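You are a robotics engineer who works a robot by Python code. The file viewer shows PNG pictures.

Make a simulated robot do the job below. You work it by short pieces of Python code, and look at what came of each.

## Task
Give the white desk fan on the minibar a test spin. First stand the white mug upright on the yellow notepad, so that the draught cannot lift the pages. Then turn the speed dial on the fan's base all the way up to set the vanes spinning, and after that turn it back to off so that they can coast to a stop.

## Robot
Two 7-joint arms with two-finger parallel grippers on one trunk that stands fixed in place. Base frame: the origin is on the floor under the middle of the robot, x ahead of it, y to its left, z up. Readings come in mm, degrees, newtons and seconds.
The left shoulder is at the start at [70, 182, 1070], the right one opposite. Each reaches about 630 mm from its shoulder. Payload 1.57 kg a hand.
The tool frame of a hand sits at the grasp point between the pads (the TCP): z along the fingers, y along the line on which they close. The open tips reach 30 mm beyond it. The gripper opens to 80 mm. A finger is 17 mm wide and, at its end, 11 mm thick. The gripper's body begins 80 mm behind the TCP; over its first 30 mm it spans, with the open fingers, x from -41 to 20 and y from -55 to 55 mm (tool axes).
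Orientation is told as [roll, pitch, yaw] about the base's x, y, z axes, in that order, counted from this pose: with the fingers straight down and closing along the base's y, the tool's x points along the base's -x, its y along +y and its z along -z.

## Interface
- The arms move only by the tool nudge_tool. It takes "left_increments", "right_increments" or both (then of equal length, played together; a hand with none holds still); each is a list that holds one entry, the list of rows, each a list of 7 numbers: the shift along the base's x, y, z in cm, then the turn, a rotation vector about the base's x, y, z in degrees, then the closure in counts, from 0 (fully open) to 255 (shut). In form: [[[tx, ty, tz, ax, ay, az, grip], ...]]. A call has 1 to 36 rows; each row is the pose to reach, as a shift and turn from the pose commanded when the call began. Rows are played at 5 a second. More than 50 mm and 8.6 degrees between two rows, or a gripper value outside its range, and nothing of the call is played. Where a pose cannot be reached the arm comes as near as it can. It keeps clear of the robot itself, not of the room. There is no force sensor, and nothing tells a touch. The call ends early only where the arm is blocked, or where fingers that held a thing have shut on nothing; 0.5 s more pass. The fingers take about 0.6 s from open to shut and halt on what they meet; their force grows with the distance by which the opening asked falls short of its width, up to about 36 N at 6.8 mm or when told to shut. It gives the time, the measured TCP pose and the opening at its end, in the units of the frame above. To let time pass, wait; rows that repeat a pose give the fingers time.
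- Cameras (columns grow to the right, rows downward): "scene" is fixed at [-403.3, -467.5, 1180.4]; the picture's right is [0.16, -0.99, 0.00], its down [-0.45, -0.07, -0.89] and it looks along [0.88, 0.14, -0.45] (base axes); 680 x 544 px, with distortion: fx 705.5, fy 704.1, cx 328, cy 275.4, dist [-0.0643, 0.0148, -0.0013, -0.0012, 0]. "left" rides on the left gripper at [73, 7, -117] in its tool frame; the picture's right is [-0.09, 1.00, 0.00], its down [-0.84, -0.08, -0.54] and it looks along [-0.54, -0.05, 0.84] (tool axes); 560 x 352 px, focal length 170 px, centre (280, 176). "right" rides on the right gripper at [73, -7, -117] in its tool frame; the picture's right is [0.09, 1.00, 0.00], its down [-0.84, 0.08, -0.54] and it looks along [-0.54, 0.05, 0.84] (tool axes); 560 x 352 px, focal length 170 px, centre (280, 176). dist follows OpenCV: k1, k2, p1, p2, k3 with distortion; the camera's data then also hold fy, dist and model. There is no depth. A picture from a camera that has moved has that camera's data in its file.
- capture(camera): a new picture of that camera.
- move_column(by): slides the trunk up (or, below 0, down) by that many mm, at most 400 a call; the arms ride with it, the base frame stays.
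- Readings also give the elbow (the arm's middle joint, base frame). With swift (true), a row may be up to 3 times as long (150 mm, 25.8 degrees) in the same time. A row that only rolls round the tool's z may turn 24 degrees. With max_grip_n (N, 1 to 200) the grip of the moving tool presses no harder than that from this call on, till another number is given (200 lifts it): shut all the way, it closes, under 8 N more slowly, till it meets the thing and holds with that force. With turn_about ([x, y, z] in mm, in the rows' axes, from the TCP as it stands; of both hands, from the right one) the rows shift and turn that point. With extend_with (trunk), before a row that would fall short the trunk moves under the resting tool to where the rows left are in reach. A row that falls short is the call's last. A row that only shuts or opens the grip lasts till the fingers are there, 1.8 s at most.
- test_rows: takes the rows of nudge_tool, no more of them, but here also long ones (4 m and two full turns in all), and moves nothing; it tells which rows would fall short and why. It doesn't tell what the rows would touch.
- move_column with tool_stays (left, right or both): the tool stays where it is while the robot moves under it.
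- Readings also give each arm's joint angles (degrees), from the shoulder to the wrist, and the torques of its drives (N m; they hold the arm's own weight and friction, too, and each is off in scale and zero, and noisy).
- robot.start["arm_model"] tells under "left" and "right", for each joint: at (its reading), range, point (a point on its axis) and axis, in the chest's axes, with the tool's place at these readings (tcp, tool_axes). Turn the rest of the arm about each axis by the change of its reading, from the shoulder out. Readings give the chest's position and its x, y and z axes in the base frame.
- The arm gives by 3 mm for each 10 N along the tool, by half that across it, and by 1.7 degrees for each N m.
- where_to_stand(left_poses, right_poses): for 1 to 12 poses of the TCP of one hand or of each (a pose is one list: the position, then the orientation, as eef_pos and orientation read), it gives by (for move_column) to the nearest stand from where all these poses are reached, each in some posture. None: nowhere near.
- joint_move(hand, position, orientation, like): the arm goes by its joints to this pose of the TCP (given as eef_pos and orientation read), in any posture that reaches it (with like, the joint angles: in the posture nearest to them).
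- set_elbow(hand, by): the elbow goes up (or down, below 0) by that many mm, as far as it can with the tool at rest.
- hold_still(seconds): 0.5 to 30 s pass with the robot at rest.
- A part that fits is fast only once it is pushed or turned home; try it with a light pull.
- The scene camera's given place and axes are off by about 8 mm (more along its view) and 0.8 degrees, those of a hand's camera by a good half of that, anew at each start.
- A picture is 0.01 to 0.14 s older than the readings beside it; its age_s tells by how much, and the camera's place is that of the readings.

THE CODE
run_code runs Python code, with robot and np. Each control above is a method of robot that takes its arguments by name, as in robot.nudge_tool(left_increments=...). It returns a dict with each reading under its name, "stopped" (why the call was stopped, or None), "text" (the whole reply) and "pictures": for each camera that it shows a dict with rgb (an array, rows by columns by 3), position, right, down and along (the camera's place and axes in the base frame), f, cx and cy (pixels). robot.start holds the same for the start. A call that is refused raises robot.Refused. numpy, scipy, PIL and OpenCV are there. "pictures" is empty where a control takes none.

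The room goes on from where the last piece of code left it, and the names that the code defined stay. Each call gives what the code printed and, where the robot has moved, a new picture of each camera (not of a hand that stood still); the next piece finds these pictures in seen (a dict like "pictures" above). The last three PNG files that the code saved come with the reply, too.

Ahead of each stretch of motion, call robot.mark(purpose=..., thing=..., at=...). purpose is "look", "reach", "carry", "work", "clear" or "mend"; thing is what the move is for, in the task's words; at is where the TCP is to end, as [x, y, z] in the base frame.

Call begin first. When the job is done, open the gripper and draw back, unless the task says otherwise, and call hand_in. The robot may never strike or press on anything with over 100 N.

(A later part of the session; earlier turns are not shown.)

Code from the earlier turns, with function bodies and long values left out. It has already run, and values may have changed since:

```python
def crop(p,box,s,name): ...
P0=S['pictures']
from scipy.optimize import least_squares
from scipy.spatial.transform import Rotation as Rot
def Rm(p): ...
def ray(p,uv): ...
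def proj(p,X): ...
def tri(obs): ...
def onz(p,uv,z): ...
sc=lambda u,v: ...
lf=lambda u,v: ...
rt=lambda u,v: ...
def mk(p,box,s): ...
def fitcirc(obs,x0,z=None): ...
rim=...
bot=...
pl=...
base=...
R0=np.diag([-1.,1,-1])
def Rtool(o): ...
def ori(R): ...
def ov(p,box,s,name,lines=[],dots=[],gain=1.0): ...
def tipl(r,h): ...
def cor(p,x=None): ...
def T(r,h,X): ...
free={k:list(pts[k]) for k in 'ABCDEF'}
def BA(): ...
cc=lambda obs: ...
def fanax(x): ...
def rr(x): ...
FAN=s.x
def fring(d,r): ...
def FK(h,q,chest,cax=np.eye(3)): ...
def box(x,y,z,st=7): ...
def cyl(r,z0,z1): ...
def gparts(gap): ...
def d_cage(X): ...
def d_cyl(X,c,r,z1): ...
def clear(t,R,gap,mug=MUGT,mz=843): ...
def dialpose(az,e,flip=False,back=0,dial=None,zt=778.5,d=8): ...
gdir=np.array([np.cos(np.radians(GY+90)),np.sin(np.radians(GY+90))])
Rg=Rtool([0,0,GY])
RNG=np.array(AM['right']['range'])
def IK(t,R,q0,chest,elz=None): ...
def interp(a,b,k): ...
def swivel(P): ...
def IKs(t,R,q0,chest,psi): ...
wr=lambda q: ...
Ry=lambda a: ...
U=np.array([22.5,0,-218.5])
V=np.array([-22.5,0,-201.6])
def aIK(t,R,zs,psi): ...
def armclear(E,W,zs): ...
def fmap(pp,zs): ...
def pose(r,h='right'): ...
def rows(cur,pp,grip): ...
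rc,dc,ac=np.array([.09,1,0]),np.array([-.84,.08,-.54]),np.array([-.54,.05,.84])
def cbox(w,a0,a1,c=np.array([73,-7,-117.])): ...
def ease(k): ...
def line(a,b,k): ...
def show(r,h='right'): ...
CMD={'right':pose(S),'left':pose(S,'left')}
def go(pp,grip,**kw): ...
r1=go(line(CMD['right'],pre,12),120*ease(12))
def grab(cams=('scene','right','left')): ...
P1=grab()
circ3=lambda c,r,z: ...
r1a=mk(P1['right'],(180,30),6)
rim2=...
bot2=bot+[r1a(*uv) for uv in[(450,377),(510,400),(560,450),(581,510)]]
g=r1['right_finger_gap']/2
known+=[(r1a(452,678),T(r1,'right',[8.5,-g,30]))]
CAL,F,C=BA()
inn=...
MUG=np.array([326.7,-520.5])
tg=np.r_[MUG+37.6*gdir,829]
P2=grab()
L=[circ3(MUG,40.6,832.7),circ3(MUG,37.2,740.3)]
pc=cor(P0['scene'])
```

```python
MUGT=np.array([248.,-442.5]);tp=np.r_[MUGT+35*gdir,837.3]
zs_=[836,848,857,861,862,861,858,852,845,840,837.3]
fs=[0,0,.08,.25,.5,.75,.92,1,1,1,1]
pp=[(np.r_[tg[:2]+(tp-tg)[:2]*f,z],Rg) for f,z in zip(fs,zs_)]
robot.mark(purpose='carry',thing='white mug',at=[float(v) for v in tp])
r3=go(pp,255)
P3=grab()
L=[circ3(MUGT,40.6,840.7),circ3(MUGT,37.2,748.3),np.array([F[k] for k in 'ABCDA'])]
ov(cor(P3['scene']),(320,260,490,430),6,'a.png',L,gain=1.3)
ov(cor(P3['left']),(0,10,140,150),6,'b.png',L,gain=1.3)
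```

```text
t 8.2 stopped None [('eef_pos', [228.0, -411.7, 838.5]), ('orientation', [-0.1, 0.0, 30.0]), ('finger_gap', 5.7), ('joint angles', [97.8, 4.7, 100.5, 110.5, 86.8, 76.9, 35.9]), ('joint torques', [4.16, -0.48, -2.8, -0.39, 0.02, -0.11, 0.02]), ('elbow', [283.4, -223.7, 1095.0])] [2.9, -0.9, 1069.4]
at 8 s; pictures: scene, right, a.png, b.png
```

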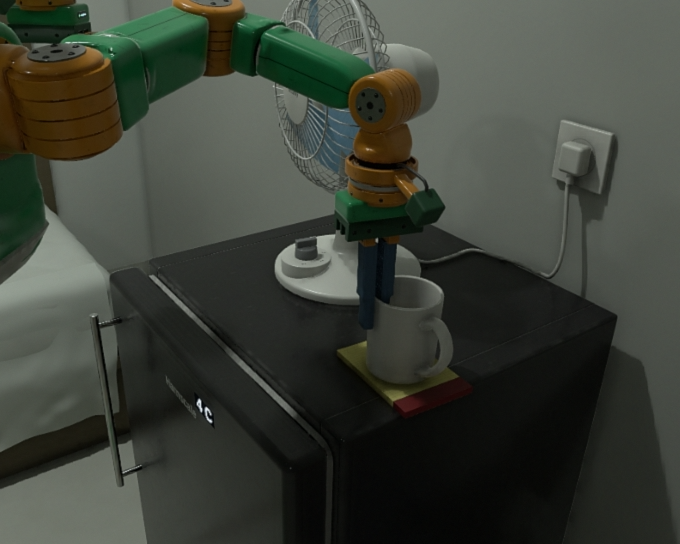

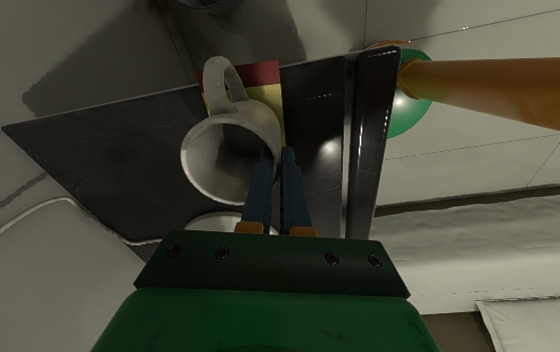

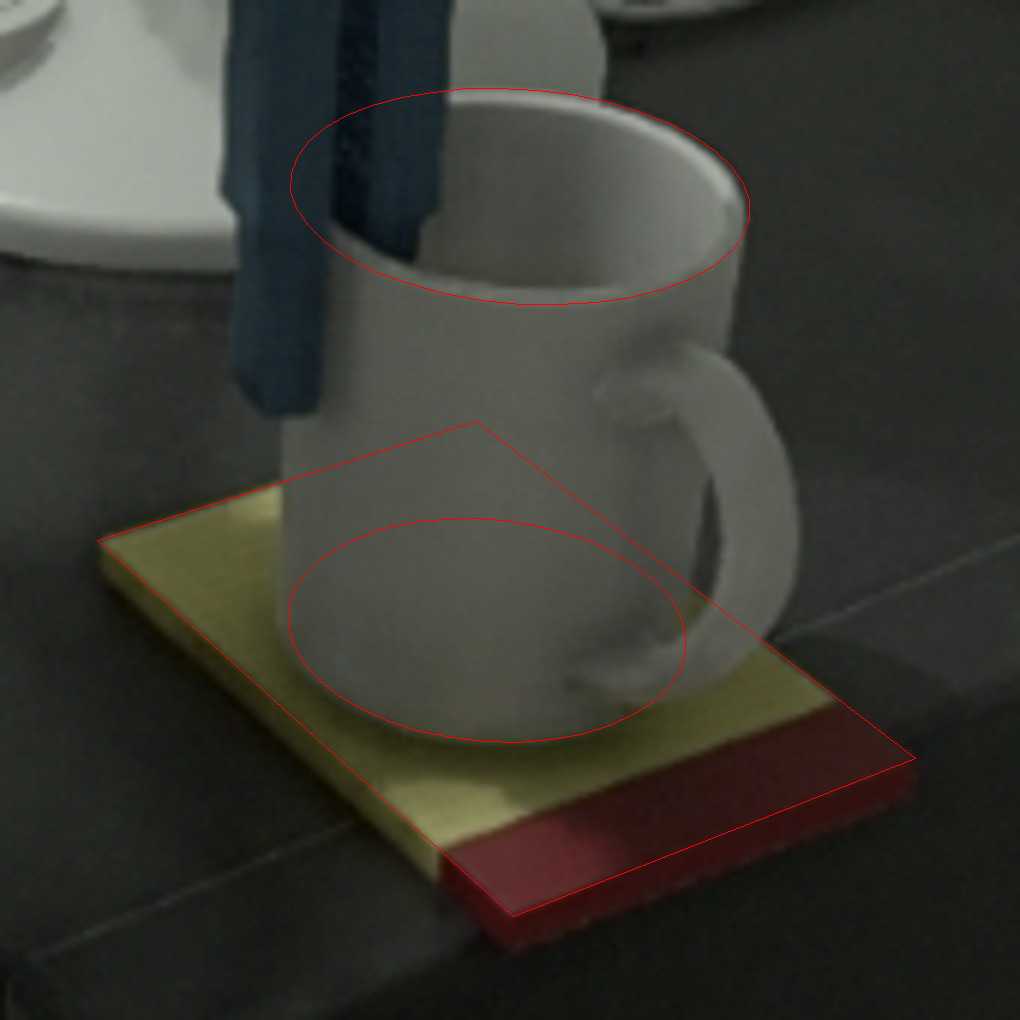

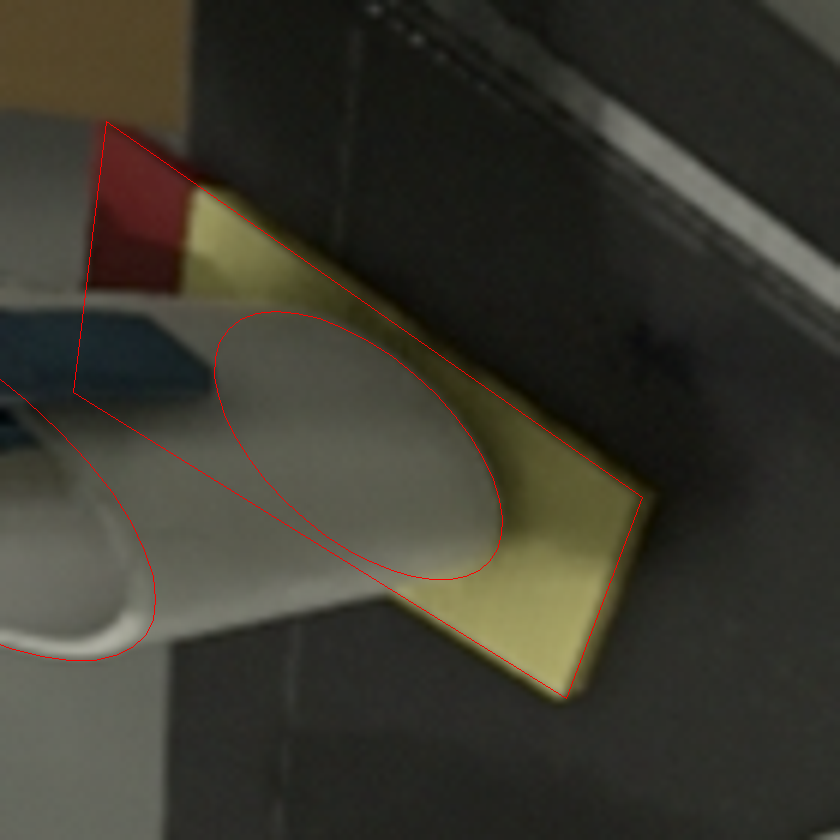

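```python
s=least_squares(rr,FAN);FAN=s.x;n=fanax(FAN);DIAL=np.array([448.6,-291.9]);BASEC=np.array([486.5,-345]);TOP=737.;MUGT=np.array([247.,-442])
camB=np.array([np.array([73,-7,-117.])+i*rc+j*dc+a*ac for i in(-14,0,14) for j in(-14,0,14) for a in(0,-14,-28)])
def gparts(gap):
    g=gap/2
    return {'fing':np.r_[box((-9,9),(g,g+12),(-10,30)),box((-9,9),(-g-12,-g),(-10,30)),box((-13,13),(g,g+15),(-85,0),12),box((-13,13),(-g-15,-g),(-85,0),12)],
     'body':np.r_[box((-20,20),(-42,42),(-100,-80),12),box((-41,20),(-42,42),(-115,-85),10)],'wrist':np.r_[cyl(36,-150,-115),cyl(34,-240,-155)],'cam':camB}
def hclear(t,R,gap):
    X=np.concatenate(list(gparts(gap).values()))[::3]@R.T+t
    return d_cage(X).min(),d_cyl(X,MUGT,41,842).min()
def jpath(qa,qb,chest,v=False):
    o=[];Ts=[]
    for s in np.linspace(0,1,13):
        t,R,P,_=FK('right',qa+(qb-qa)*s,chest);Ts.append(t)
        o.append([*hclear(t,R,42),armclear(P[3],P[5],chest[2])])
        if v: print(t,R[:,2].round(2),P[3],P[5],np.array(o[-1]))
    Ts=np.array(Ts);return np.min(o,0),np.linalg.norm(np.diff(Ts,axis=0),axis=1).sum(),Ts[:,2].min()
ch=np.array(r3['chest position'])
lift=(np.r_[tp[:2],905],Rg);qa,_=IK(*lift,np.array(r3['right_joint angles']),ch);print(qa)
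for tb in ([290,-310,950],[270,-350,960],[240,-400,960]):
  for az in (180,200):
    for psi in (100,120,140,160,180):
      for s in aIK(np.array(tb,float),dialpose(az,29)[1],1069.4,psi):
        if s[0]==0 and s[1]==0 and s[3]>3: print(tb,az,psi,s[2].round(),*[np.round(x) for x in jpath(qa,s[2],ch)])
for az,psi in((208,130),(208,100),(190,110),(170,100),(150,80),(130,70),(110,60),(95,55),(87,55)):
    print(az,psi,[(s[2].round(),s[4].round()) for s in aIK(*dialpose(az,29),990,psi) if s[0]==0 and s[1]==0])
```

```text
[105.1   3.4  89.7 107.5  75.6  85.   39.7]
[290, -310, 950] 200 120 [-54.  35.  76. 137. 103. -62. -28.] [18. 48. 70.] 1065.0 884.0
[290, -310, 950] 200 140 [-33.  30.  74. 137.  96. -81. -25.] [14. 49. 70.] 1030.0 890.0
[290, -310, 950] 200 160 [ -13.   25.   74.  137.   90. -100.  -24.] [10. 49. 71.] 1005.0 895.0
[270, -350, 960] 200 120 [-57.  36.  84. 126. 113. -68. -39.] [45. 43. 68.] 997.0 881.0
[270, -350, 960] 200 140 [-36.  34.  82. 126. 104. -85. -33.] [43. 47. 68.] 973.0 886.0
[270, -350, 960] 200 160 [ -16.   31.   82.  126.   96. -103.  -30.] [39. 49. 68.] 959.0 891.0
[240, -400, 960] 180 120 [-60.  25.  90. 130. 104. -62. -29.] [78. 38. 67.] 900.0 878.0
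[240, -400, 960] 180 140 [-41.  25.  92. 130.  96. -81. -25.] [77. 42. 68.] 884.0 882.0
[240, -400, 960] 180 160 [-21.  26.  93. 130.  89. -99. -24.] [73. 45. 68.] 876.0 886.0
[240, -400, 960] 200 120 [-59.  37.  89. 109. 121. -77. -53.] [78. 40. 65.] 897.0 879.0
[240, -400, 960] 200 140 [-40.  37.  89. 109. 109. -92. -45.] [76. 43. 65.] 886.0 884.0
[240, -400, 960] 200 160 [ -20.   37.   90.  109.   99. -108.  -41.] [72. 47. 65.] 882.0 888.0
208 130 [(array([ -6.,  49.,  22., 102.,  85., -57., -38.]), array([  77., -352.,  851.]))]
208 100 [(array([-19.,  70.,  14., 102., 105., -33., -41.]), array([  68., -390.,  918.]))]
190 110 [(array([-21.,  60.,  16., 121.,  49., -38.,  15.]), array([  53., -375.,  886.]))]
170 100 [(array([  1.,  70., -19., 132.,   8., -60.,  71.]), array([  93., -385.,  911.]))]
150 80 [(array([  83.,   62., -109.,  129.,   12.,  -91.,  110.]), array([ 191., -364.,  968.]))]
130 70 [(array([  95.,   39., -120.,  114.,   35., -104.,  131.]), array([ 252., -305.,  995.]))]
110 60 [(array([  98.,   21., -126.,   89.,   58., -104.,  140.]), array([ 280., -245., 1006.]))]
95 55 [(array([  95.,   10., -128.,   63.,   70., -104.,  136.]), array([ 289., -202.,  994.]))]
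87 55 [(array([  89.,    3., -127.,   41.,   71., -105.,  129.]), array([ 289., -174.,  974.]))]
at 8 s; pictures: none, as the robot has not moved
```

```python
import time
from scipy.optimize import minimize
def rx(a): c,s=np.cos(a),np.sin(a);o=np.ones_like(a);z=0*a;return np.stack([o,z,z,z,c,-s,z,s,c],-1).reshape(-1,3,3)
def ry(a): c,s=np.cos(a),np.sin(a);o=np.ones_like(a);z=0*a;return np.stack([c,z,s,z,o,z,-s,z,c],-1).reshape(-1,3,3)
def rz(a): c,s=np.cos(a),np.sin(a);o=np.ones_like(a);z=0*a;return np.stack([c,-s,z,s,c,z,z,z,o],-1).reshape(-1,3,3)
def vFK(Q,zs):
    q=-np.radians(np.atleast_2d(Q));Ru=ry(q[:,0])@rx(q[:,1])@rz(q[:,2]);E=np.array([70,-182.,zs])+Ru@U;Rf=Ru@ry(q[:,3]);W=E+Rf@V
    R=Rf@rz(q[:,4])@ry(q[:,5])@rz(q[:,6])@R0;return W+210*R[:,:,2],R,E,W
def fcage(X):
    v=X-FAN[:3];d=-v@n;r=np.linalg.norm(v+d[:,None]*n,axis=1);return np.hypot(np.maximum(np.maximum(40-d,d-150),0),np.maximum(r-95,0))-42
def sph(t,R,E,W):
    X=[t+15*R[:,:,2],t-40*R[:,:,2],t-100*R[:,:,2],t-128*R[:,:,2]+80*R[:,:,0],W,(E+W)/2,E];r=np.repeat([36,38,58,24,36,40,48],len(t));return np.concatenate(X),r
def vclear(t,R,E,W):
    X,r=sph(t,R,E,W)
    return np.minimum.reduce([fcage(X),d_cyl(X,MUGT,41,842),X[:,2]-TOP,(X[:,:2]-[420,-715])@np.array([-.68,.73]),np.hypot(X[:,0]-20,X[:,1])-75])-r
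goal=dialpose(195,29,back=80);goal=(goal[0]+[0,0,80],goal[1])
def cost(x,nseg,v=False):
    qs=[qa]+list(x.reshape(nseg,7));c=0
    for a,b in zip(qs,qs[1:]):
        t,R,E,W=vFK(np.linspace(a,b,15),1069.4);Ln=np.linalg.norm(np.diff(t,axis=0),axis=1).sum()
        u_=t[-1]-t[0];s=np.clip((t-t[0])@u_/(u_@u_),0,1);dev=np.linalg.norm(t-t[0]-s[:,None]*u_,axis=1).max();cl=vclear(t,R,E,W).reshape(7,-1).min(0)
        c+=Ln+.3*np.linalg.norm(b-a)+.2*(np.maximum(45-cl[1:],0)**2).sum()+.2*max(dev-180,0)**2
        if v: print(b.round(),'end',t[-1],ori(R[-1]),'len',round(Ln),'dev',round(dev),'clear',cl.round(),'minz',t[:,2].min().round(),'E',E[-1])
    ang=np.degrees(np.arccos(np.clip((np.trace(R[-1].T@goal[1])-1)/2,-1,1)))
    return c+np.linalg.norm(t[-1]-goal[0])+3*ang+1.0*abs(E[-1][1]+335)+.3*max(b[5]+35,0)**2
qb=np.array([-36,34,82,126,104,-85,-33.]);bd=[(a+10,b-10) for a,b in RNG]
for nseg in (1,2):
    x0=np.concatenate([qa+(qb-qa)*(i+1)/nseg for i in range(nseg)])
    s=minimize(cost,x0,args=(nseg,),bounds=bd*nseg,method='L-BFGS-B');print(nseg,s.fun);cost(s.x,nseg,True)
```

```text
1 1038.968515466149
[ 160.   13.  118.  134.  -63.  -34. -162.] end [ 295.7 -431.8  938.9] [-21.2 -38.5   2. ] len 470 dev 182 clear [ 11.  18.  44.  76. 104. 125. 133. 137. 127. 122. 100.  72.  48.  42.  43.] minz 904.0 E [ 151.4 -250.6 1261.6]
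2 1115.278884592846
[ 46. -13.  82. 134.   7. -45.  12.] end [ 252.6 -535.7  994.3] [  89.7  -25.9 -160.6] len 514 dev 180 clear [11. 13. 50. 71. 70. 71. 74. 78. 84. 90. 94. 70. 53. 45. 49.] minz 900.0 E [ 228.7 -154.6  920. ]
[-41.  38.  83. 110. 105. -81. -43.] end [ 268.4 -411.7  950.5] [  0. -61.  15.] len 163 dev 23 clear [49. 64. 70. 61. 53. 48. 46. 49. 55. 63. 73. 63. 55. 47. 44.] minz 951.0 E [ -31.5 -335.   948.8]
at 8 s; pictures: none, as the robot has not moved
```

```python
qa0=qa.copy();res=[]
def cost2(x,v=False):
    global qa
    qa=x[:7];t,R,E,W=vFK(qa,1069.4)
    ang=np.degrees(np.arccos(np.clip((np.trace(R[0].T@Rg)-1)/2,-1,1)))
    if v: print('start',qa.round(),t[0],ori(R[0]),'psi',swivel(FK('right',qa,ch)[2]).round())
    return cost(x[7:],1,v)+np.linalg.norm(t[0]-np.r_[tp[:2],885])+np.hypot(ang,3)*1.5+.2*max(35-vclear(t,R,E,W).min(),0)**2+.01*(E[0,2]-1120)**2
bd2=bd[:];bd2[0]=(-50,25);bd2[2]=(0,120);bd2[5]=(-105,-30)
for qb in ([-36,34,82,126,104,-85,-33.],[10,10,40,100,30,-50,10],[0,20,30,120,0,-70,60],[20,0,50,90,90,-50,-40]):
    s=minimize(cost2,np.r_[qa0,qb],bounds=bd+bd2,method='L-BFGS-B');print(s.fun);cost2(s.x,True);res.append(s.x)
qa=qa0
```

```text
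598.088778655935
start [ 94.  -3.  77. 130. -71. -99. 162.] [ 270.3 -422.9  937.3] [-28.9   8.8  71.9] psi -93.0
[  -1.   38.   76.   94.   78. -105.  -52.] end [ 300.8 -446.7  924.5] [ -0. -61.  15.] len 210 dev 84 clear [46. 44. 45. 51. 60. 68. 54. 51. 63. 68. 62. 57. 52. 46. 43.] minz 921.0 E [  71.4 -335.   911.8]
597.418829146644
start [  91.   -1.   78.  134.  -65. -104.  162.] [ 267.2 -419.8  935.6] [-33.4   6.5  69. ] psi -95.0
[  -3.   38.   77.   95.   79. -105.  -51.] end [ 297.7 -445.1  926.5] [  0. -61.  15.] len 207 dev 81 clear [45. 44. 46. 52. 61. 69. 62. 59. 71. 69. 62. 57. 52. 46. 44.] minz 924.0 E [  68.  -335.   911.8]
598.0824440083169
start [ 92.  -4.  78. 134. -67. -99. 162.] [ 268.  -419.5  934.4] [-31.7   8.8  69.2] psi -93.0
[   0.   38.   75.   93.   76. -105.  -53.] end [ 305.6 -449.1  921.4] [  0. -61.  15.] len 211 dev 79 clear [44. 44. 46. 54. 64. 69. 54. 51. 62. 62. 57. 52. 48. 45. 42.] minz 920.0 E [  76.6 -335.   911.9]
924.645308494177
start [ 93. -13.  65. 109.  64.  63.  43.] [ 209.  -486.1 1039.6] [-28.5  44.5  26.8] psi -104.0
[-46.  38.  81. 101. 112. -76. -54.] end [ 263.3 -429.1  938.6] [  0.5 -64.5  15.2] len 431 dev 126 clear [72. 60. 44. 44. 57. 80. 87. 79. 85. 87. 84. 68. 58. 50. 54.] minz 939.0 E [ -40.6 -335.   957.1]
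at 8 s; pictures: none, as the robot has not moved
```

```python
bd1=bd[:];bd1[5]=(20,105);bd1[4]=(0,150)
for zl in (905,940):
  qa,_=IK(np.r_[tp[:2],zl],Rg,np.array(r3['right_joint angles']),ch);print('lift',zl,qa)
  for qb in ([-36,34,82,126,104,-85,-33.],[10,10,40,100,30,-50,10],[0,20,30,120,0,-70,60]):
    s=minimize(cost,np.array(qb,float),args=(1,),bounds=bd2,method='L-BFGS-B');print(round(s.fun));cost(s.x,1,True)
for qb in ([-36,34,82,126,104,-85,-33.],[10,10,40,100,30,-50,10],[0,20,30,120,0,-70,60]):
    s=minimize(cost2,np.r_[qa0,qb],bounds=bd1+bd2,method='L-BFGS-B');print(s.fun);cost2(s.x,True);res.append(s.x)
qa=qa0
```

```text
lift 905 [105.1   3.4  89.7 107.5  75.6  85.   39.7]
1355
[  25.   39.  110.   82.   37. -105.  -91.] end [ 224.1 -581.9  896.5] [-34.  -67.5  15.4] len 602 dev 182 clear [11.  8. 61. 61. 63. 67. 69. 74. 83. 84. 82. 82. 88. 90. 80.] minz 890.0 E [ 129.6 -335.   923.5]
1483
[ 25. -13.  73. 134.  -1. -37. -48.] end [ 234.1 -532.6  978.5] [-94.8 -68.6  21.4] len 551 dev 182 clear [ 11.  16.  60.  68.  68.  71.  76.  83.  92.  99. 105. 100.  73.  51.  46.] minz 900.0 E [ 167.8 -153.9  874.8]
1475
[-50.  14.  70. 134. -55. -31.  92.] end [ 149.7 -540.  1086.1] [-172.6  -62.   106.6] len 677 dev 183 clear [ 11.  43.  66.  72.  85. 104. 107.  98.  82.  74.  74.  82.  96. 110. 126.] minz 894.0 E [ -83.8 -254.2  930.2]
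lift 940 [109.1   3.1  84.1 104.7  70.2  89.7  41.3]
1024
[-21.  38.  84.  53. 113. -84. -97.] end [ 232.9 -542.5  896.5] [-83.7 -83.2  82.1] len 541 dev 174 clear [46. 31. 54. 45. 46. 56. 75. 63. 48. 46. 50. 44. 59. 59. 45.] minz 897.0 E [  16.1 -335.   921.3]
1024
[-28.  38.  81.  54. 122. -81. -98.] end [ 224.3 -541.8  897.6] [-75.2 -83.5  73.7] len 536 dev 172 clear [46. 30. 53. 45. 47. 59. 80. 59. 47. 48. 47. 44. 62. 60. 45.] minz 898.0 E [  -0.  -335.   928.2]
1151
[  10.    3.   70.  104.  125.  -43. -109.] end [ 306.  -477.9 1052.5] [-179.7  -45.8  149.9] len 466 dev 180 clear [46. 35. 43. 58. 53. 51. 54. 61. 71. 67. 59. 60. 57. 46. 40.] minz 926.0 E [ 115.7 -215.6  857.2]
858.2208918429524
start [104. -13. 108. 116.  48.  20.  71.] [ 203.7 -504.6  933.1] [-35.6  45.7  21.4] psi -70.0
[ -33.   38.  101.   75.   98. -105.  -71.] end [ 171.4 -494.4  919. ] [ -4.5 -65.   14.5] len 309 dev 132 clear [42. 43. 56. 50. 50. 45. 47. 66. 55. 45. 58. 86. 87. 61. 45.] minz 919.0 E [ -19.  -335.   939.3]
863.1288997631286
start [101. -13. 100. 115.  56.  20.  53.] [ 207.9 -524.9  966.9] [-34.6  53.6  29. ] psi -77.0
[ -49.   38.   99.   78.  111. -102.  -69.] end [ 157.3 -476.6  933.4] [ -0. -61.  15.] len 290 dev 105 clear [ 47.  44.  57.  70.  62.  49.  56.  74.  56.  57.  78. 108.  89.  68.  58.] minz 933.0 E [ -51.2 -335.   968.7]
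937.2012976144042
start [ 95. -13.  73. 108.  58.  45.  88.] [ 205.5 -519.2 1057.7] [-61.1  22.7 -12.5] psi -98.0
[-49.  38.  78. 103. 114. -70. -56.] end [ 273.5 -427.   937. ] [ -2.7 -65.5  17.3] len 387 dev 88 clear [72. 50. 42. 49. 67. 92. 84. 81. 87. 87. 93. 73. 55. 44. 49.] minz 937.0 E [ -46.1 -335.   962.8]
at 8 s; pictures: none, as the robot has not moved
```

```python
q3_=np.array(r3['right_joint angles'])
def tiltR(tau,azd): return Rot.from_rotvec(np.cross([0,0,-1],[np.cos(np.radians(azd)),np.sin(np.radians(azd)),0])*tau,degrees=True).as_matrix()@Rg
def cost3(x,v=False):
    t=vFK(x,1069.4)[0][0];return cost(x,1,v)+.5*max(935-t[2],0)**2
for tau,pos in((30,[205,-500,935]),(45,[205,-510,940]),(55,[200,-530,950]),(60,[195,-545,960])):
    a=(np.r_[tp[:2],885],Rg);b=(np.array(pos,float),tiltR(tau,-105));q=q3_
    for t,R in [a]+interp(a,b,6): q,e=IK(t,R,q,ch)
    qa=q;print(tau,pos,q.round(),round(e,1))
    s=minimize(cost3,np.array([-40,38,99,78,105,-102,-69.]),bounds=bd2,method='L-BFGS-B');print(round(s.fun));cost3(s.x,True)
    print(robot.test_rows(right_increments=rows(CMD['right'],[a]+interp(a,b,6),110))['text'])
```

```text
30 [205, -500, 935] [ 96.   0.  83. 111.  85.  65.  37.] 0.0
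827
[-50.  38.  96.  61. 124. -91. -83.] end [ 149.2 -527.7  944.1] [-15.4 -76.7  18.3] len 387 dev 151 clear [ 52.  60.  54.  61.  79.  71.  58.  62.  80.  71.  78. 102. 111. 107.  90.] minz 931.0 E [ -52.3 -335.   970. ]
every row is in reach
45 [205, -510, 940] [ 87.  -8.  83. 118.  93.  53.  39.] 0.0
748
[-50.  38.  96.  65. 123. -92. -81.] end [ 156.8 -518.2  946.5] [-11.2 -75.5  16.5] len 331 dev 138 clear [ 64.  67.  65.  75.  84.  63.  57.  69.  73.  62.  72.  98. 117. 100.  84.] minz 939.0 E [ -52.2 -335.   969.9]
every row is in reach
55 [200, -530, 950] [ 81.  -9.  83. 119.  99.  45.  39.] 0.0
705
[-50.  38.  96.  66. 123. -92. -79.] end [ 159.2 -515.9  950.5] [-10.5 -75.5  16.2] len 294 dev 125 clear [ 74.  69.  73.  85.  75.  59.  59.  76.  73.  64.  74. 100. 122. 101.  86.] minz 949.0 E [ -52.3 -335.   970. ]
every row is in reach
60 [195, -545, 960] [ 79.  -7.  82. 118. 103.  41.  39.] 0.0
689
[-50.  38.  97.  66. 124. -91. -78.] end [ 159.8 -517.   955.4] [-11.3 -76.1  16.6] len 276 dev 109 clear [ 74.  70.  75.  89.  75.  61.  64.  81.  77.  68.  78. 102. 127. 106.  90.] minz 955.0 E [ -52.4 -335.   970.1]
every row is in reach
at 8 s; pictures: scene
```

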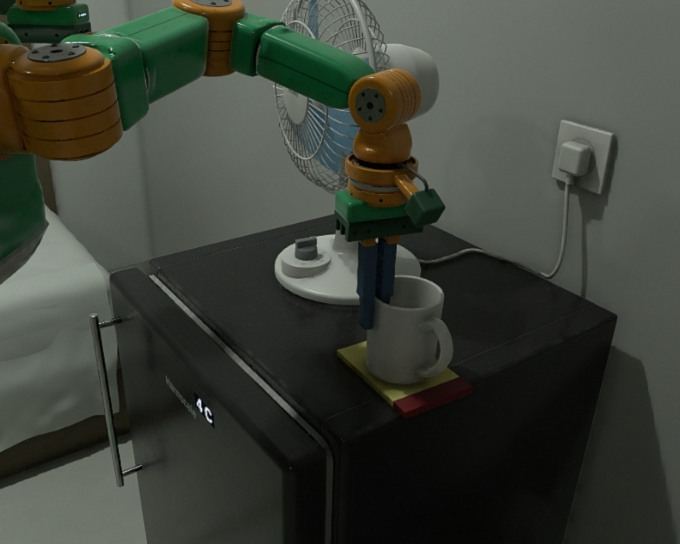

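```python
a=(np.r_[tp[:2]+[-1,0],886],Rg);b=(np.array([205,-500,938.]),tiltR(32,-105))
pp=[(tp,Rg),(np.r_[a[0][:2],846],Rg),(np.r_[a[0][:2],865],Rg),a]
for f,z in zip((.08,.28,.53,.77,.94,1),(905,919,929,935,937.5,938)):
    pp.append((np.r_[a[0][:2]+(b[0]-a[0])[:2]*f,z],tiltR(32*f,-105)))
robot.mark(purpose='clear',thing='white mug',at=[205,-500,938])
r4=go(pp,110)
qa=np.array(r4['right_joint angles']);ch=np.array(r4['chest position'])
s=minimize(cost3,np.array([-40,38,99,78,105,-102,-69.]),bounds=bd2,method='L-BFGS-B');print(round(s.fun));cost3(s.x,True)
```

```text
t 10.8 stopped None [('eef_pos', [202.0, -501.5, 938.8]), ('orientation', [-23.6, 21.8, 25.4]), ('finger_gap', 45.5), ('joint angles', [97.4, -1.5, 82.3, 113.6, 84.8, 62.8, 36.2]), ('joint torques', [4.31, -0.48, -3.24, -0.5, 0.13, -0.56, -0.06]), ('elbow', [288.0, -199.1, 1098.2])] [3.1, -1.5, 1069.0]
815
[-50.  38.  98.  63. 123. -92. -81.] end [ 148.3 -524.5  950.1] [-14.  -75.9  17.6] len 380 dev 149 clear [ 59.  64.  56.  62.  79.  74.  61.  64.  82.  73.  80. 105. 118. 110.  93.] minz 939.0 E [ -52.8 -335.   970.6]
at 11 s; pictures: scene, right
```

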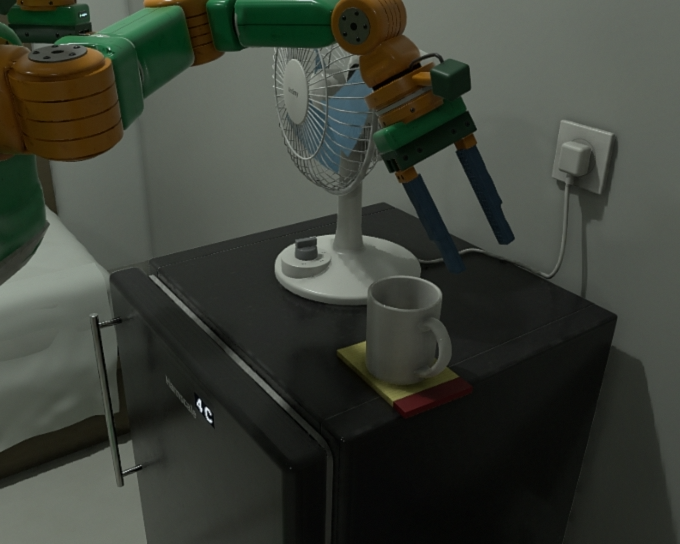

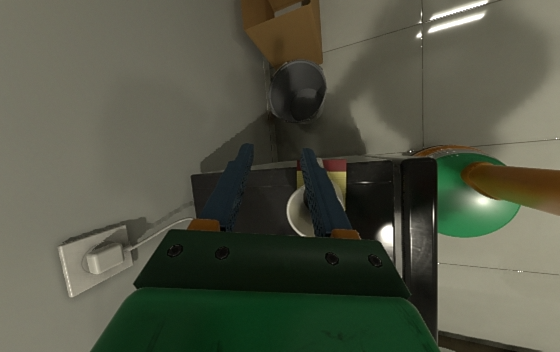

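```python
bd3=bd2[:];bd3[0]=(-38,25);bd3[5]=(-101,-30)
s=minimize(cost3,np.array([-36,38,99,70,105,-100,-75.]),bounds=bd3,method='L-BFGS-B');qb=s.x;cost3(qb,True)
print(jpath(qa,qb,ch,True))
tb,Rb,_,_=FK('right',qb,ch);print(tb,ori(Rb))
```

```text
[-38.  38. 104.  62. 111. -98. -80.] end [ 151.4 -527.   943.7] [-18.5 -78.9  20.7] len 383 dev 150 clear [ 59.  64.  56.  59.  74.  79.  62.  59.  72.  71.  74.  96. 109. 108.  89.] minz 939.0 E [ -31.1 -335.   948.5]
[ 201.7 -498.2  941.5] [-0.1 -0.5 -0.8] [ 287.8 -197.6 1101. ] [ 229.7 -391.  1119.9] [107.   76.3  81.7]
[ 171.2 -546.   940.6] [-0.3 -0.7 -0.7] [ 288.4 -210.5 1057.4] [ 238.1 -405.4 1081.6] [ 93.  114.6  60.8]
[ 149.  -587.1  950.8] [-0.4 -0.8 -0.4] [ 279.7 -223.2 1015. ] [ 236.7 -419.5 1042. ] [ 88.5 116.   54.5]
[ 137.4 -620.2  966.7] [-0.4 -0.9 -0.2] [ 262.2 -235.8  975.9] [ 225.5 -433.3 1003.9] [102.7 110.7  63.6]
[ 136.2 -644.4  983.5] [-0.3 -0.9  0.1] [ 237.  -248.2  942. ] [ 205.2 -446.5  969.6] [127.   92.7  72.7]
[ 143.5 -659.   997. ] [-0.2 -0.9  0.3] [ 205.6 -260.3  914.7] [ 177.1 -459.2  941.5] [159.6  67.2  48.7]
[ 156.1 -663.8 1004.4] [ 0.1 -0.9  0.4] [ 169.7 -272.   895.4] [ 143.3 -471.4  921.1] [174.3  66.5  44.4]
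[ 170.1 -659.1 1004.4] [ 0.3 -0.8  0.5] [ 131.3 -283.5  884.6] [ 105.8 -483.1  909.7] [190.3  84.6  62.8]
[ 181.8 -645.5  997.5] [ 0.6 -0.7  0.4] [  92.4 -294.5  882.5] [  67.1 -494.1  907.8] [223.9  72.   94. ]
[ 187.9 -623.9  985.2] [ 0.8 -0.6  0.3] [  55.2 -305.2  888.9] [  29.8 -504.6  915.2] [250.6  86.7 103.9]
[ 185.8 -595.7  970. ] [ 0.9 -0.4  0.2] [  21.5 -315.4  902.8] [  -4.  -514.6  931.1] [229.8 128.8 117.8]
[ 174.2 -562.5  955.3] [ 1.  -0.2  0. ] [  -7.2 -325.1  923.3] [ -32.3 -524.   954.2] [217.6 124.7 138.3]
[ 153.  -526.3  944.7] [ 1.   0.  -0.2] [ -29.7 -334.3  948.6] [ -53.5 -532.8  982.6] [218.6 105.9 163.6]
(array([88.5, 66.5, 44.4]), np.float64(382.10957049694576), np.float64(940.6400584033205))
[ 153.  -526.3  944.7] [-19.3 -79.   21.5]
at 11 s; pictures: none, as the robot has not moved
```

```python
tD,RD=dialpose(208,29)
robot.mark(purpose='reach',thing="speed dial on the fan's base",at=[float(v) for v in tD])
try:
    r5=robot.joint_move(hand='right',position=[float(v) for v in tb],orientation=[float(v) for v in ori(Rb)],like=[float(v) for v in qb])
    show(r5);print(r5['text']);CMD['right']=(tb,Rb)
except robot.Refused as e: print('refused',e)
```

```text
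t 16.5 stopped None [('eef_pos', [152.6, -526.6, 944.5]), ('orientation', [-19.1, -79.2, 20.9]), ('finger_gap', 45.5), ('joint angles', [-38.0, 37.1, 103.3, 64.5, 111.9, -97.1, -78.7]), ('joint torques', [-1.57, 4.83, 1.88, 2.19, 0.87, 0.22, 0.0]), ('elbow', [-32.9, -329.1, 945.4])] [1.3, -2.5, 1070.2]
time: 16.5
left_eef_pos: [328.4, -25.9, 992.6]
left_orientation: [0.0, 0.3, 0.2]
left_finger_gap: 80.2
left_joint angles: [104.3, -0.1, -72.2, 77.7, 101.0, -110.0, 82.2]
left_joint torques: [5.73, 0.39, 2.88, -0.37, 0.03, 0.02, 0.02]
left_elbow: [279.1, 159.1, 1129.2]
right_eef_pos: [152.6, -526.6, 944.5]
right_orientation: [-19.1, -79.2, 20.9]
right_finger_gap: 45.5
right_joint angles: [-38.0, 37.1, 103.3, 64.5, 111.9, -97.1, -78.7]
right_joint torques: [-1.57, 4.83, 1.88, 2.19, 0.87, 0.22, 0.0]
right_elbow: [-32.9, -329.1, 945.4]
trunk travel left (down, up): [-707.0, 233.0]
chest position: [1.3, -2.5, 1070.2]
chest axes: [[1.0, 0.0, -0.0009], [0.0, 1.0, 0.0024], [0.0009, -0.0024, 1.0]]
at 16 s; pictures: scene, right
```

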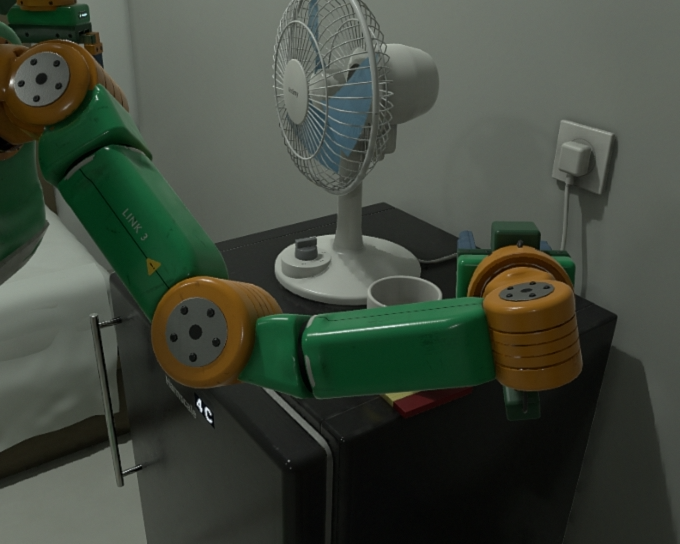

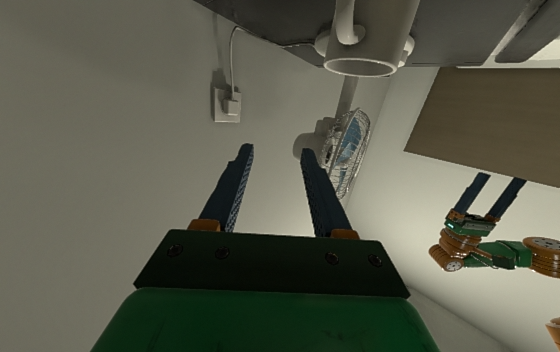

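```python
P5=grab()
ch=np.array(r5['chest position'])
tq,Rq=dialpose(190,29,back=125);high=(tq+[0,0,75],Rq);print(high[0])
LT=(CMD['left'][0]+[-10,100,0],CMD['left'][1])
pp=line(CMD['right'],high,12);lp=line(CMD['left'],LT,12)
q=np.array(r5['right_joint angles'])
for t,R in pp:
    q,e=IK(t,R,q,ch);print(t,q.round(),round(e,1),np.round(hclear(t,R,46)))
print(robot.test_rows(right_increments=rows(CMD['right'],pp,110),left_increments=rows(CMD['left'],lp,0))['text'])
p2=[high,(tq,Rq),dialpose(200,29,back=45),dialpose(208,29)]+[dialpose(a,29) for a in range(202,84,-6)]
print(robot.test_rows(right_increments=rows(CMD['right'],p2,110),left_increments=rows(CMD['left'],[LT]*len(p2),0))['text'])
for t,R in p2[1:]:
    q,e=IK(t,R,q,ch+[0,0,-75]);P=FK('right',q,ch+[0,0,-75])[2];print(t,q.round(),round(e,1),np.round(hclear(t,R,46)),P[3].round(),round(swivel(P)),round(armclear(P[3],P[5],995)))
crop(P5['right'],(410,160,560,290),7,'a.png')
```

```text
[ 323.  -314.1  936.1]
[ 155.8 -522.7  944.5] [-38.  37. 102.  65. 111. -97. -78.] 0.0 [214. 103.]
[ 164.3 -512.1  944.1] [-36.  34. 101.  72. 111. -95. -75.] 0.0 [202.  97.]
[ 177.9 -495.2  943.4] [-35.  31.  99.  82. 110. -92. -70.] 0.0 [183.  90.]
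[ 195.5 -473.3  942.5] [-34.  27.  96.  93. 108. -89. -64.] 0.0 [159.  86.]
[ 216.  -447.7  941.5] [-33.  24.  92. 104. 106. -86. -57.] 0.0 [134.  85.]
[ 238.  -420.2  940.4] [-32.  22.  88. 114. 102. -83. -50.] 0.0 [109.  84.]
[ 260.  -392.7  939.3] [-32.  21.  83. 123.  97. -80. -42.] 0.0 [85. 84.]
[ 280.5 -367.1  938.2] [-31.  22.  77. 131.  91. -78. -33.] 0.0 [63. 86.]
[ 298.1 -345.1  937.3] [-30.  24.  71. 136.  85. -77. -26.] 0.0 [43. 96.]
[ 311.6 -328.3  936.7] [-28.  26.  66. 139.  80. -76. -19.] 0.0 [ 29. 100.]
[ 320.1 -317.7  936.2] [-27.  28.  63. 141.  77. -76. -15.] 0.0 [ 23. 101.]
[ 323.  -314.1  936.1] [-27.  28.  61. 141.  76. -76. -14.] 0.0 [ 22. 101.]
every row is in reach
every row is in reach
[ 323.  -314.1  861.1] [-27.  28.  61. 141.  75. -76. -14.] 0.0 [61. 56.] [  -3. -304.  828.] 142 43
[ 394.5 -311.6  822.3] [-12.  36.  39. 118.  73. -70. -28.] 0.0 [32. 11.] [  52. -321.  827.] 143 35
[ 432.5 -300.5  800.5] [  1.  37.  27. 101.  77. -69. -41.] 0.0 [14. 25.] [  92. -324.  829.] 146 5
[ 431.7 -298.7  800.5] [ -2.  34.  28. 108.  69. -67. -33.] 0.0 [16. 32.] [  84. -314.  820.] 147 16
[ 431.1 -296.9  800.5] [ -3.  30.  28. 115.  59. -66. -25.] 0.0 [20. 43.] [  79. -302.  812.] 150 27
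[ 430.6 -295.1  800.5] [ -4.  26.  27. 120.  49. -66. -17.] 0.0 [25. 58.] [  77. -288.  803.] 153 18
[ 430.4 -293.2  800.5] [ -3.  21.  25. 124.  38. -68. -11.] 0.0 [29. 75.] [  79. -271.  795.] 157 10
[ 430.4 -291.3  800.5] [ -2.  16.  22. 128.  27. -69.  -5.] 0.0 [33. 92.] [  82. -253.  788.] 162 3
[ 430.5 -289.4  800.5] [ -1.  11.  19. 130.  16. -71.  -1.] 0.0 [ 39. 105.] [  88. -233.  783.] 168 -2
[ 430.9 -287.5  800.5] [  1.   6.  15. 131.   4. -73.   3.] 0.0 [ 45. 116.] [  94. -213.  780.] 173 -5
[ 431.5 -285.7  800.5] [  2.   1.  12. 131.  -7. -73.   7.] 0.0 [ 50. 128.] [ 101. -192.  779.] 179 -6
[ 432.2 -283.9  800.5] [  4.  -3.   8. 130. -18. -74.  11.] 0.0 [ 54. 140.] [ 108. -173.  780.] -176 -5
[ 433.1 -282.2  800.5] [  6.  -8.   5. 127. -29. -74.  16.] 0.0 [ 58. 151.] [ 116. -156.  783.] -171 -2
[ 434.2 -280.7  800.5] [  9. -11.   3. 123. -39. -74.  21.] 0.0 [ 61. 160.] [ 125. -141.  787.] -168 2
[ 435.5 -279.2  800.5] [ 12. -14.   1. 119. -49. -75.  27.] 0.0 [ 65. 169.] [ 134. -130.  792.] -165 7
[ 436.9 -277.9  800.5] [ 15. -16.  -0. 113. -57. -77.  34.] 0.0 [ 66. 172.] [ 145. -121.  799.] -163 14
[ 438.4 -276.8  800.5] [ 19. -18.  -0. 106. -64. -79.  40.] 0.0 [ 67. 174.] [ 158. -115.  806.] -162 21
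[ 440.  -275.8  800.5] [ 23. -19.  -0.  99. -69. -82.  47.] 0.0 [ 66. 176.] [ 171. -111.  814.] -162 29
[ 441.8 -275.   800.5] [ 28. -20.   1.  91. -74. -86.  54.] 0.0 [ 62. 177.] [ 186. -109.  824.] -162 39
[ 443.6 -274.4  800.5] [ 33. -20.   2.  82. -77. -90.  61.] 0.0 [ 57. 179.] [ 202. -109.  836.] -162 51
[ 445.4 -273.9  800.5] [ 40. -20.   4.  71. -79. -94.  69.] 0.0 [ 53. 180.] [ 218. -111.  851.] -162 66
[ 447.3 -273.7  800.5] [ 47. -19.   6.  59. -80. -98.  77.] 0.0 [ 48. 183.] [ 236. -114.  870.] -162 85
[ 449.2 -273.7  800.5] [  56.  -17.    9.   42.  -79. -102.   87.] 0.0 [ 44. 185.] [ 255. -121.  896.] -163 111
at 16 s; pictures: scene, a.png
```

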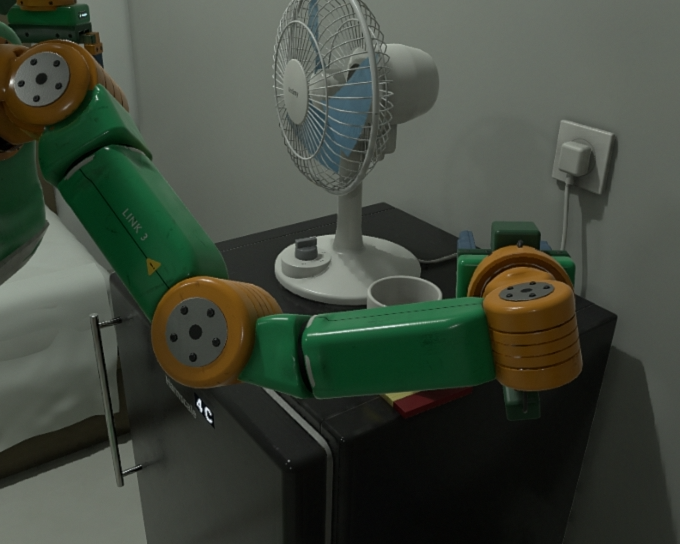

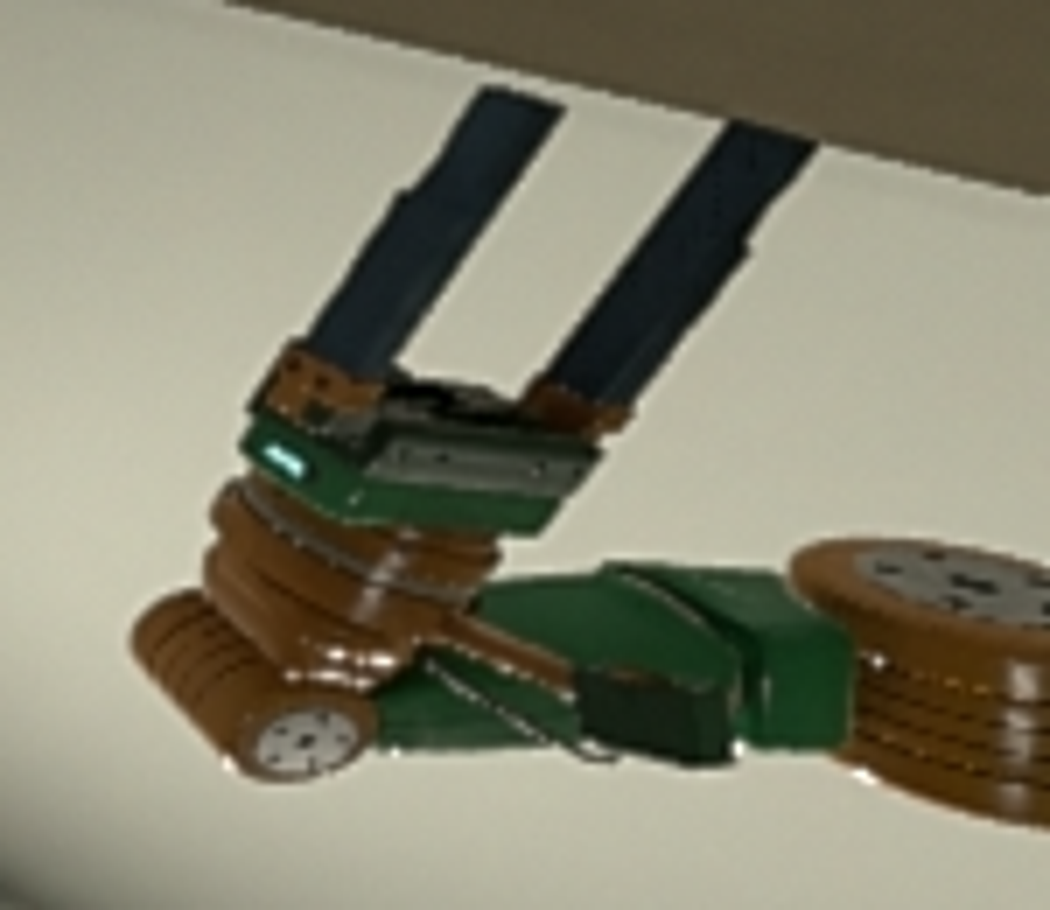

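```python
tq,Rq=dialpose(190,29,back=118);high=(tq+[0,0,70],Rq);print(hclear(*high,46))
pp=line(CMD['right'],high,12);lp=line(CMD['left'],LT,12)
r6=go(pp,110,left_increments=rows(CMD['left'],lp,0));CMD['left']=LT
if r6['stopped'] is None:
    r7=robot.move_column(by=-70);show(r7);show(r7,'left')
    for h in CMD: CMD[h]=(CMD[h][0]+[0,0,-70],CMD[h][1])
    print(CMD['right'][0],ori(CMD['right'][1]))
```

```text
(np.float64(19.523494032597057), np.float64(92.65790627854324))
t 19.9 stopped None [('eef_pos', [327.9, -311.8, 927.3]), ('orientation', [0.4, -61.1, 9.4]), ('finger_gap', 45.5), ('joint angles', [-27.3, 27.7, 58.8, 141.2, 73.4, -74.2, -13.9]), ('joint torques', [0.95, 3.46, 1.81, 1.45, 0.2, 0.71, -0.03]), ('elbow', [-0.2, -299.4, 900.4])] [2.5, -1.4, 1069.4]
t 21.3 stopped None [('eef_pos', [328.4, -312.2, 857.5]), ('orientation', [0.3, -61.1, 9.5]), ('finger_gap', 45.5), ('joint angles', [-27.2, 27.7, 58.9, 141.3, 73.4, -74.3, -13.8]), ('joint torques', [0.56, 2.88, 1.63, 1.28, 0.13, 0.79, -0.05]), ('elbow', [-5.4, -304.5, 830.6])] [1.3, -0.7, 998.9]
t 21.3 stopped None [('eef_pos', [318.5, 75.0, 924.6]), ('orientation', [0.0, 0.2, 0.2]), ('finger_gap', 80.2), ('joint angles', [113.6, 27.4, -83.5, 101.7, 114.6, -102.1, 78.2]), ('joint torques', [4.65, 0.35, 2.58, -0.88, -0.06, 0.1, 0.02]), ('elbow', [254.4, 261.1, 1085.0])] [1.3, -0.7, 998.9]
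[ 329.  -313.   857.7] [  0. -61.  10.]
at 21 s; pictures: scene, right, left
```

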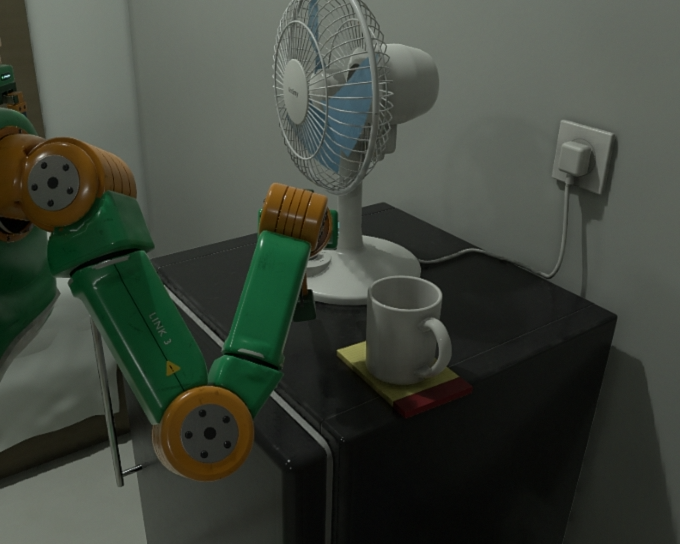

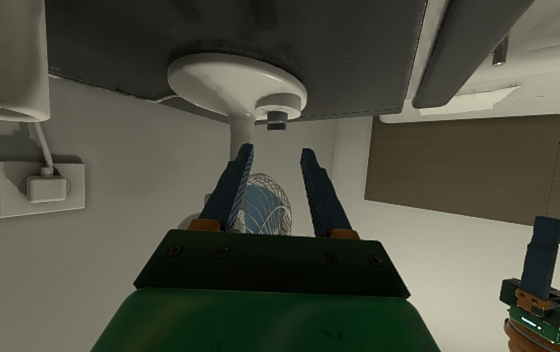

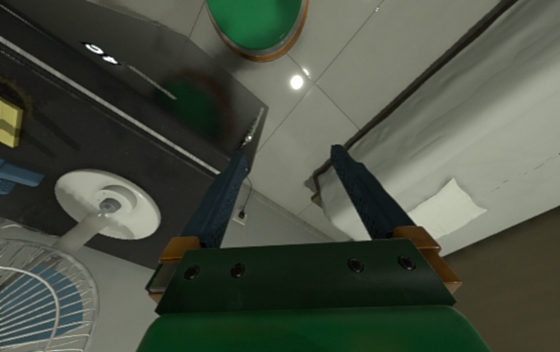

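```python
P7=grab()
def dialL(c,ang=-55,z0=774.5):
    u_=np.array([np.cos(np.radians(ang)),np.sin(np.radians(ang))]);v_=np.array([-u_[1],u_[0]])
    return [circ3(c,33.7,z0),circ3(c,15,z0+1),circ3(c,14,z0+16),np.array([np.r_[c+i*14*u_+j*4*v_,z0+27] for i,j in((1,1),(1,-1),(-1,-1),(-1,1),(1,1))])]
ov(cor(P7['right']),(245,85,315,140),16,'a.png',dialL(DIAL),[F['m2'],F['m3']],gain=1.3)
ov(cor(P7['left']),(0,150,170,250),7,'b.png',dialL(DIAL)+tipl(r7,'right')[:2],gain=1.3)
ov(cor(P0['scene']),(270,220,350,290),12,'c.png',dialL(DIAL),gain=1.3)
```

```text
at 21 s; pictures: a.png, b.png, c.png
```

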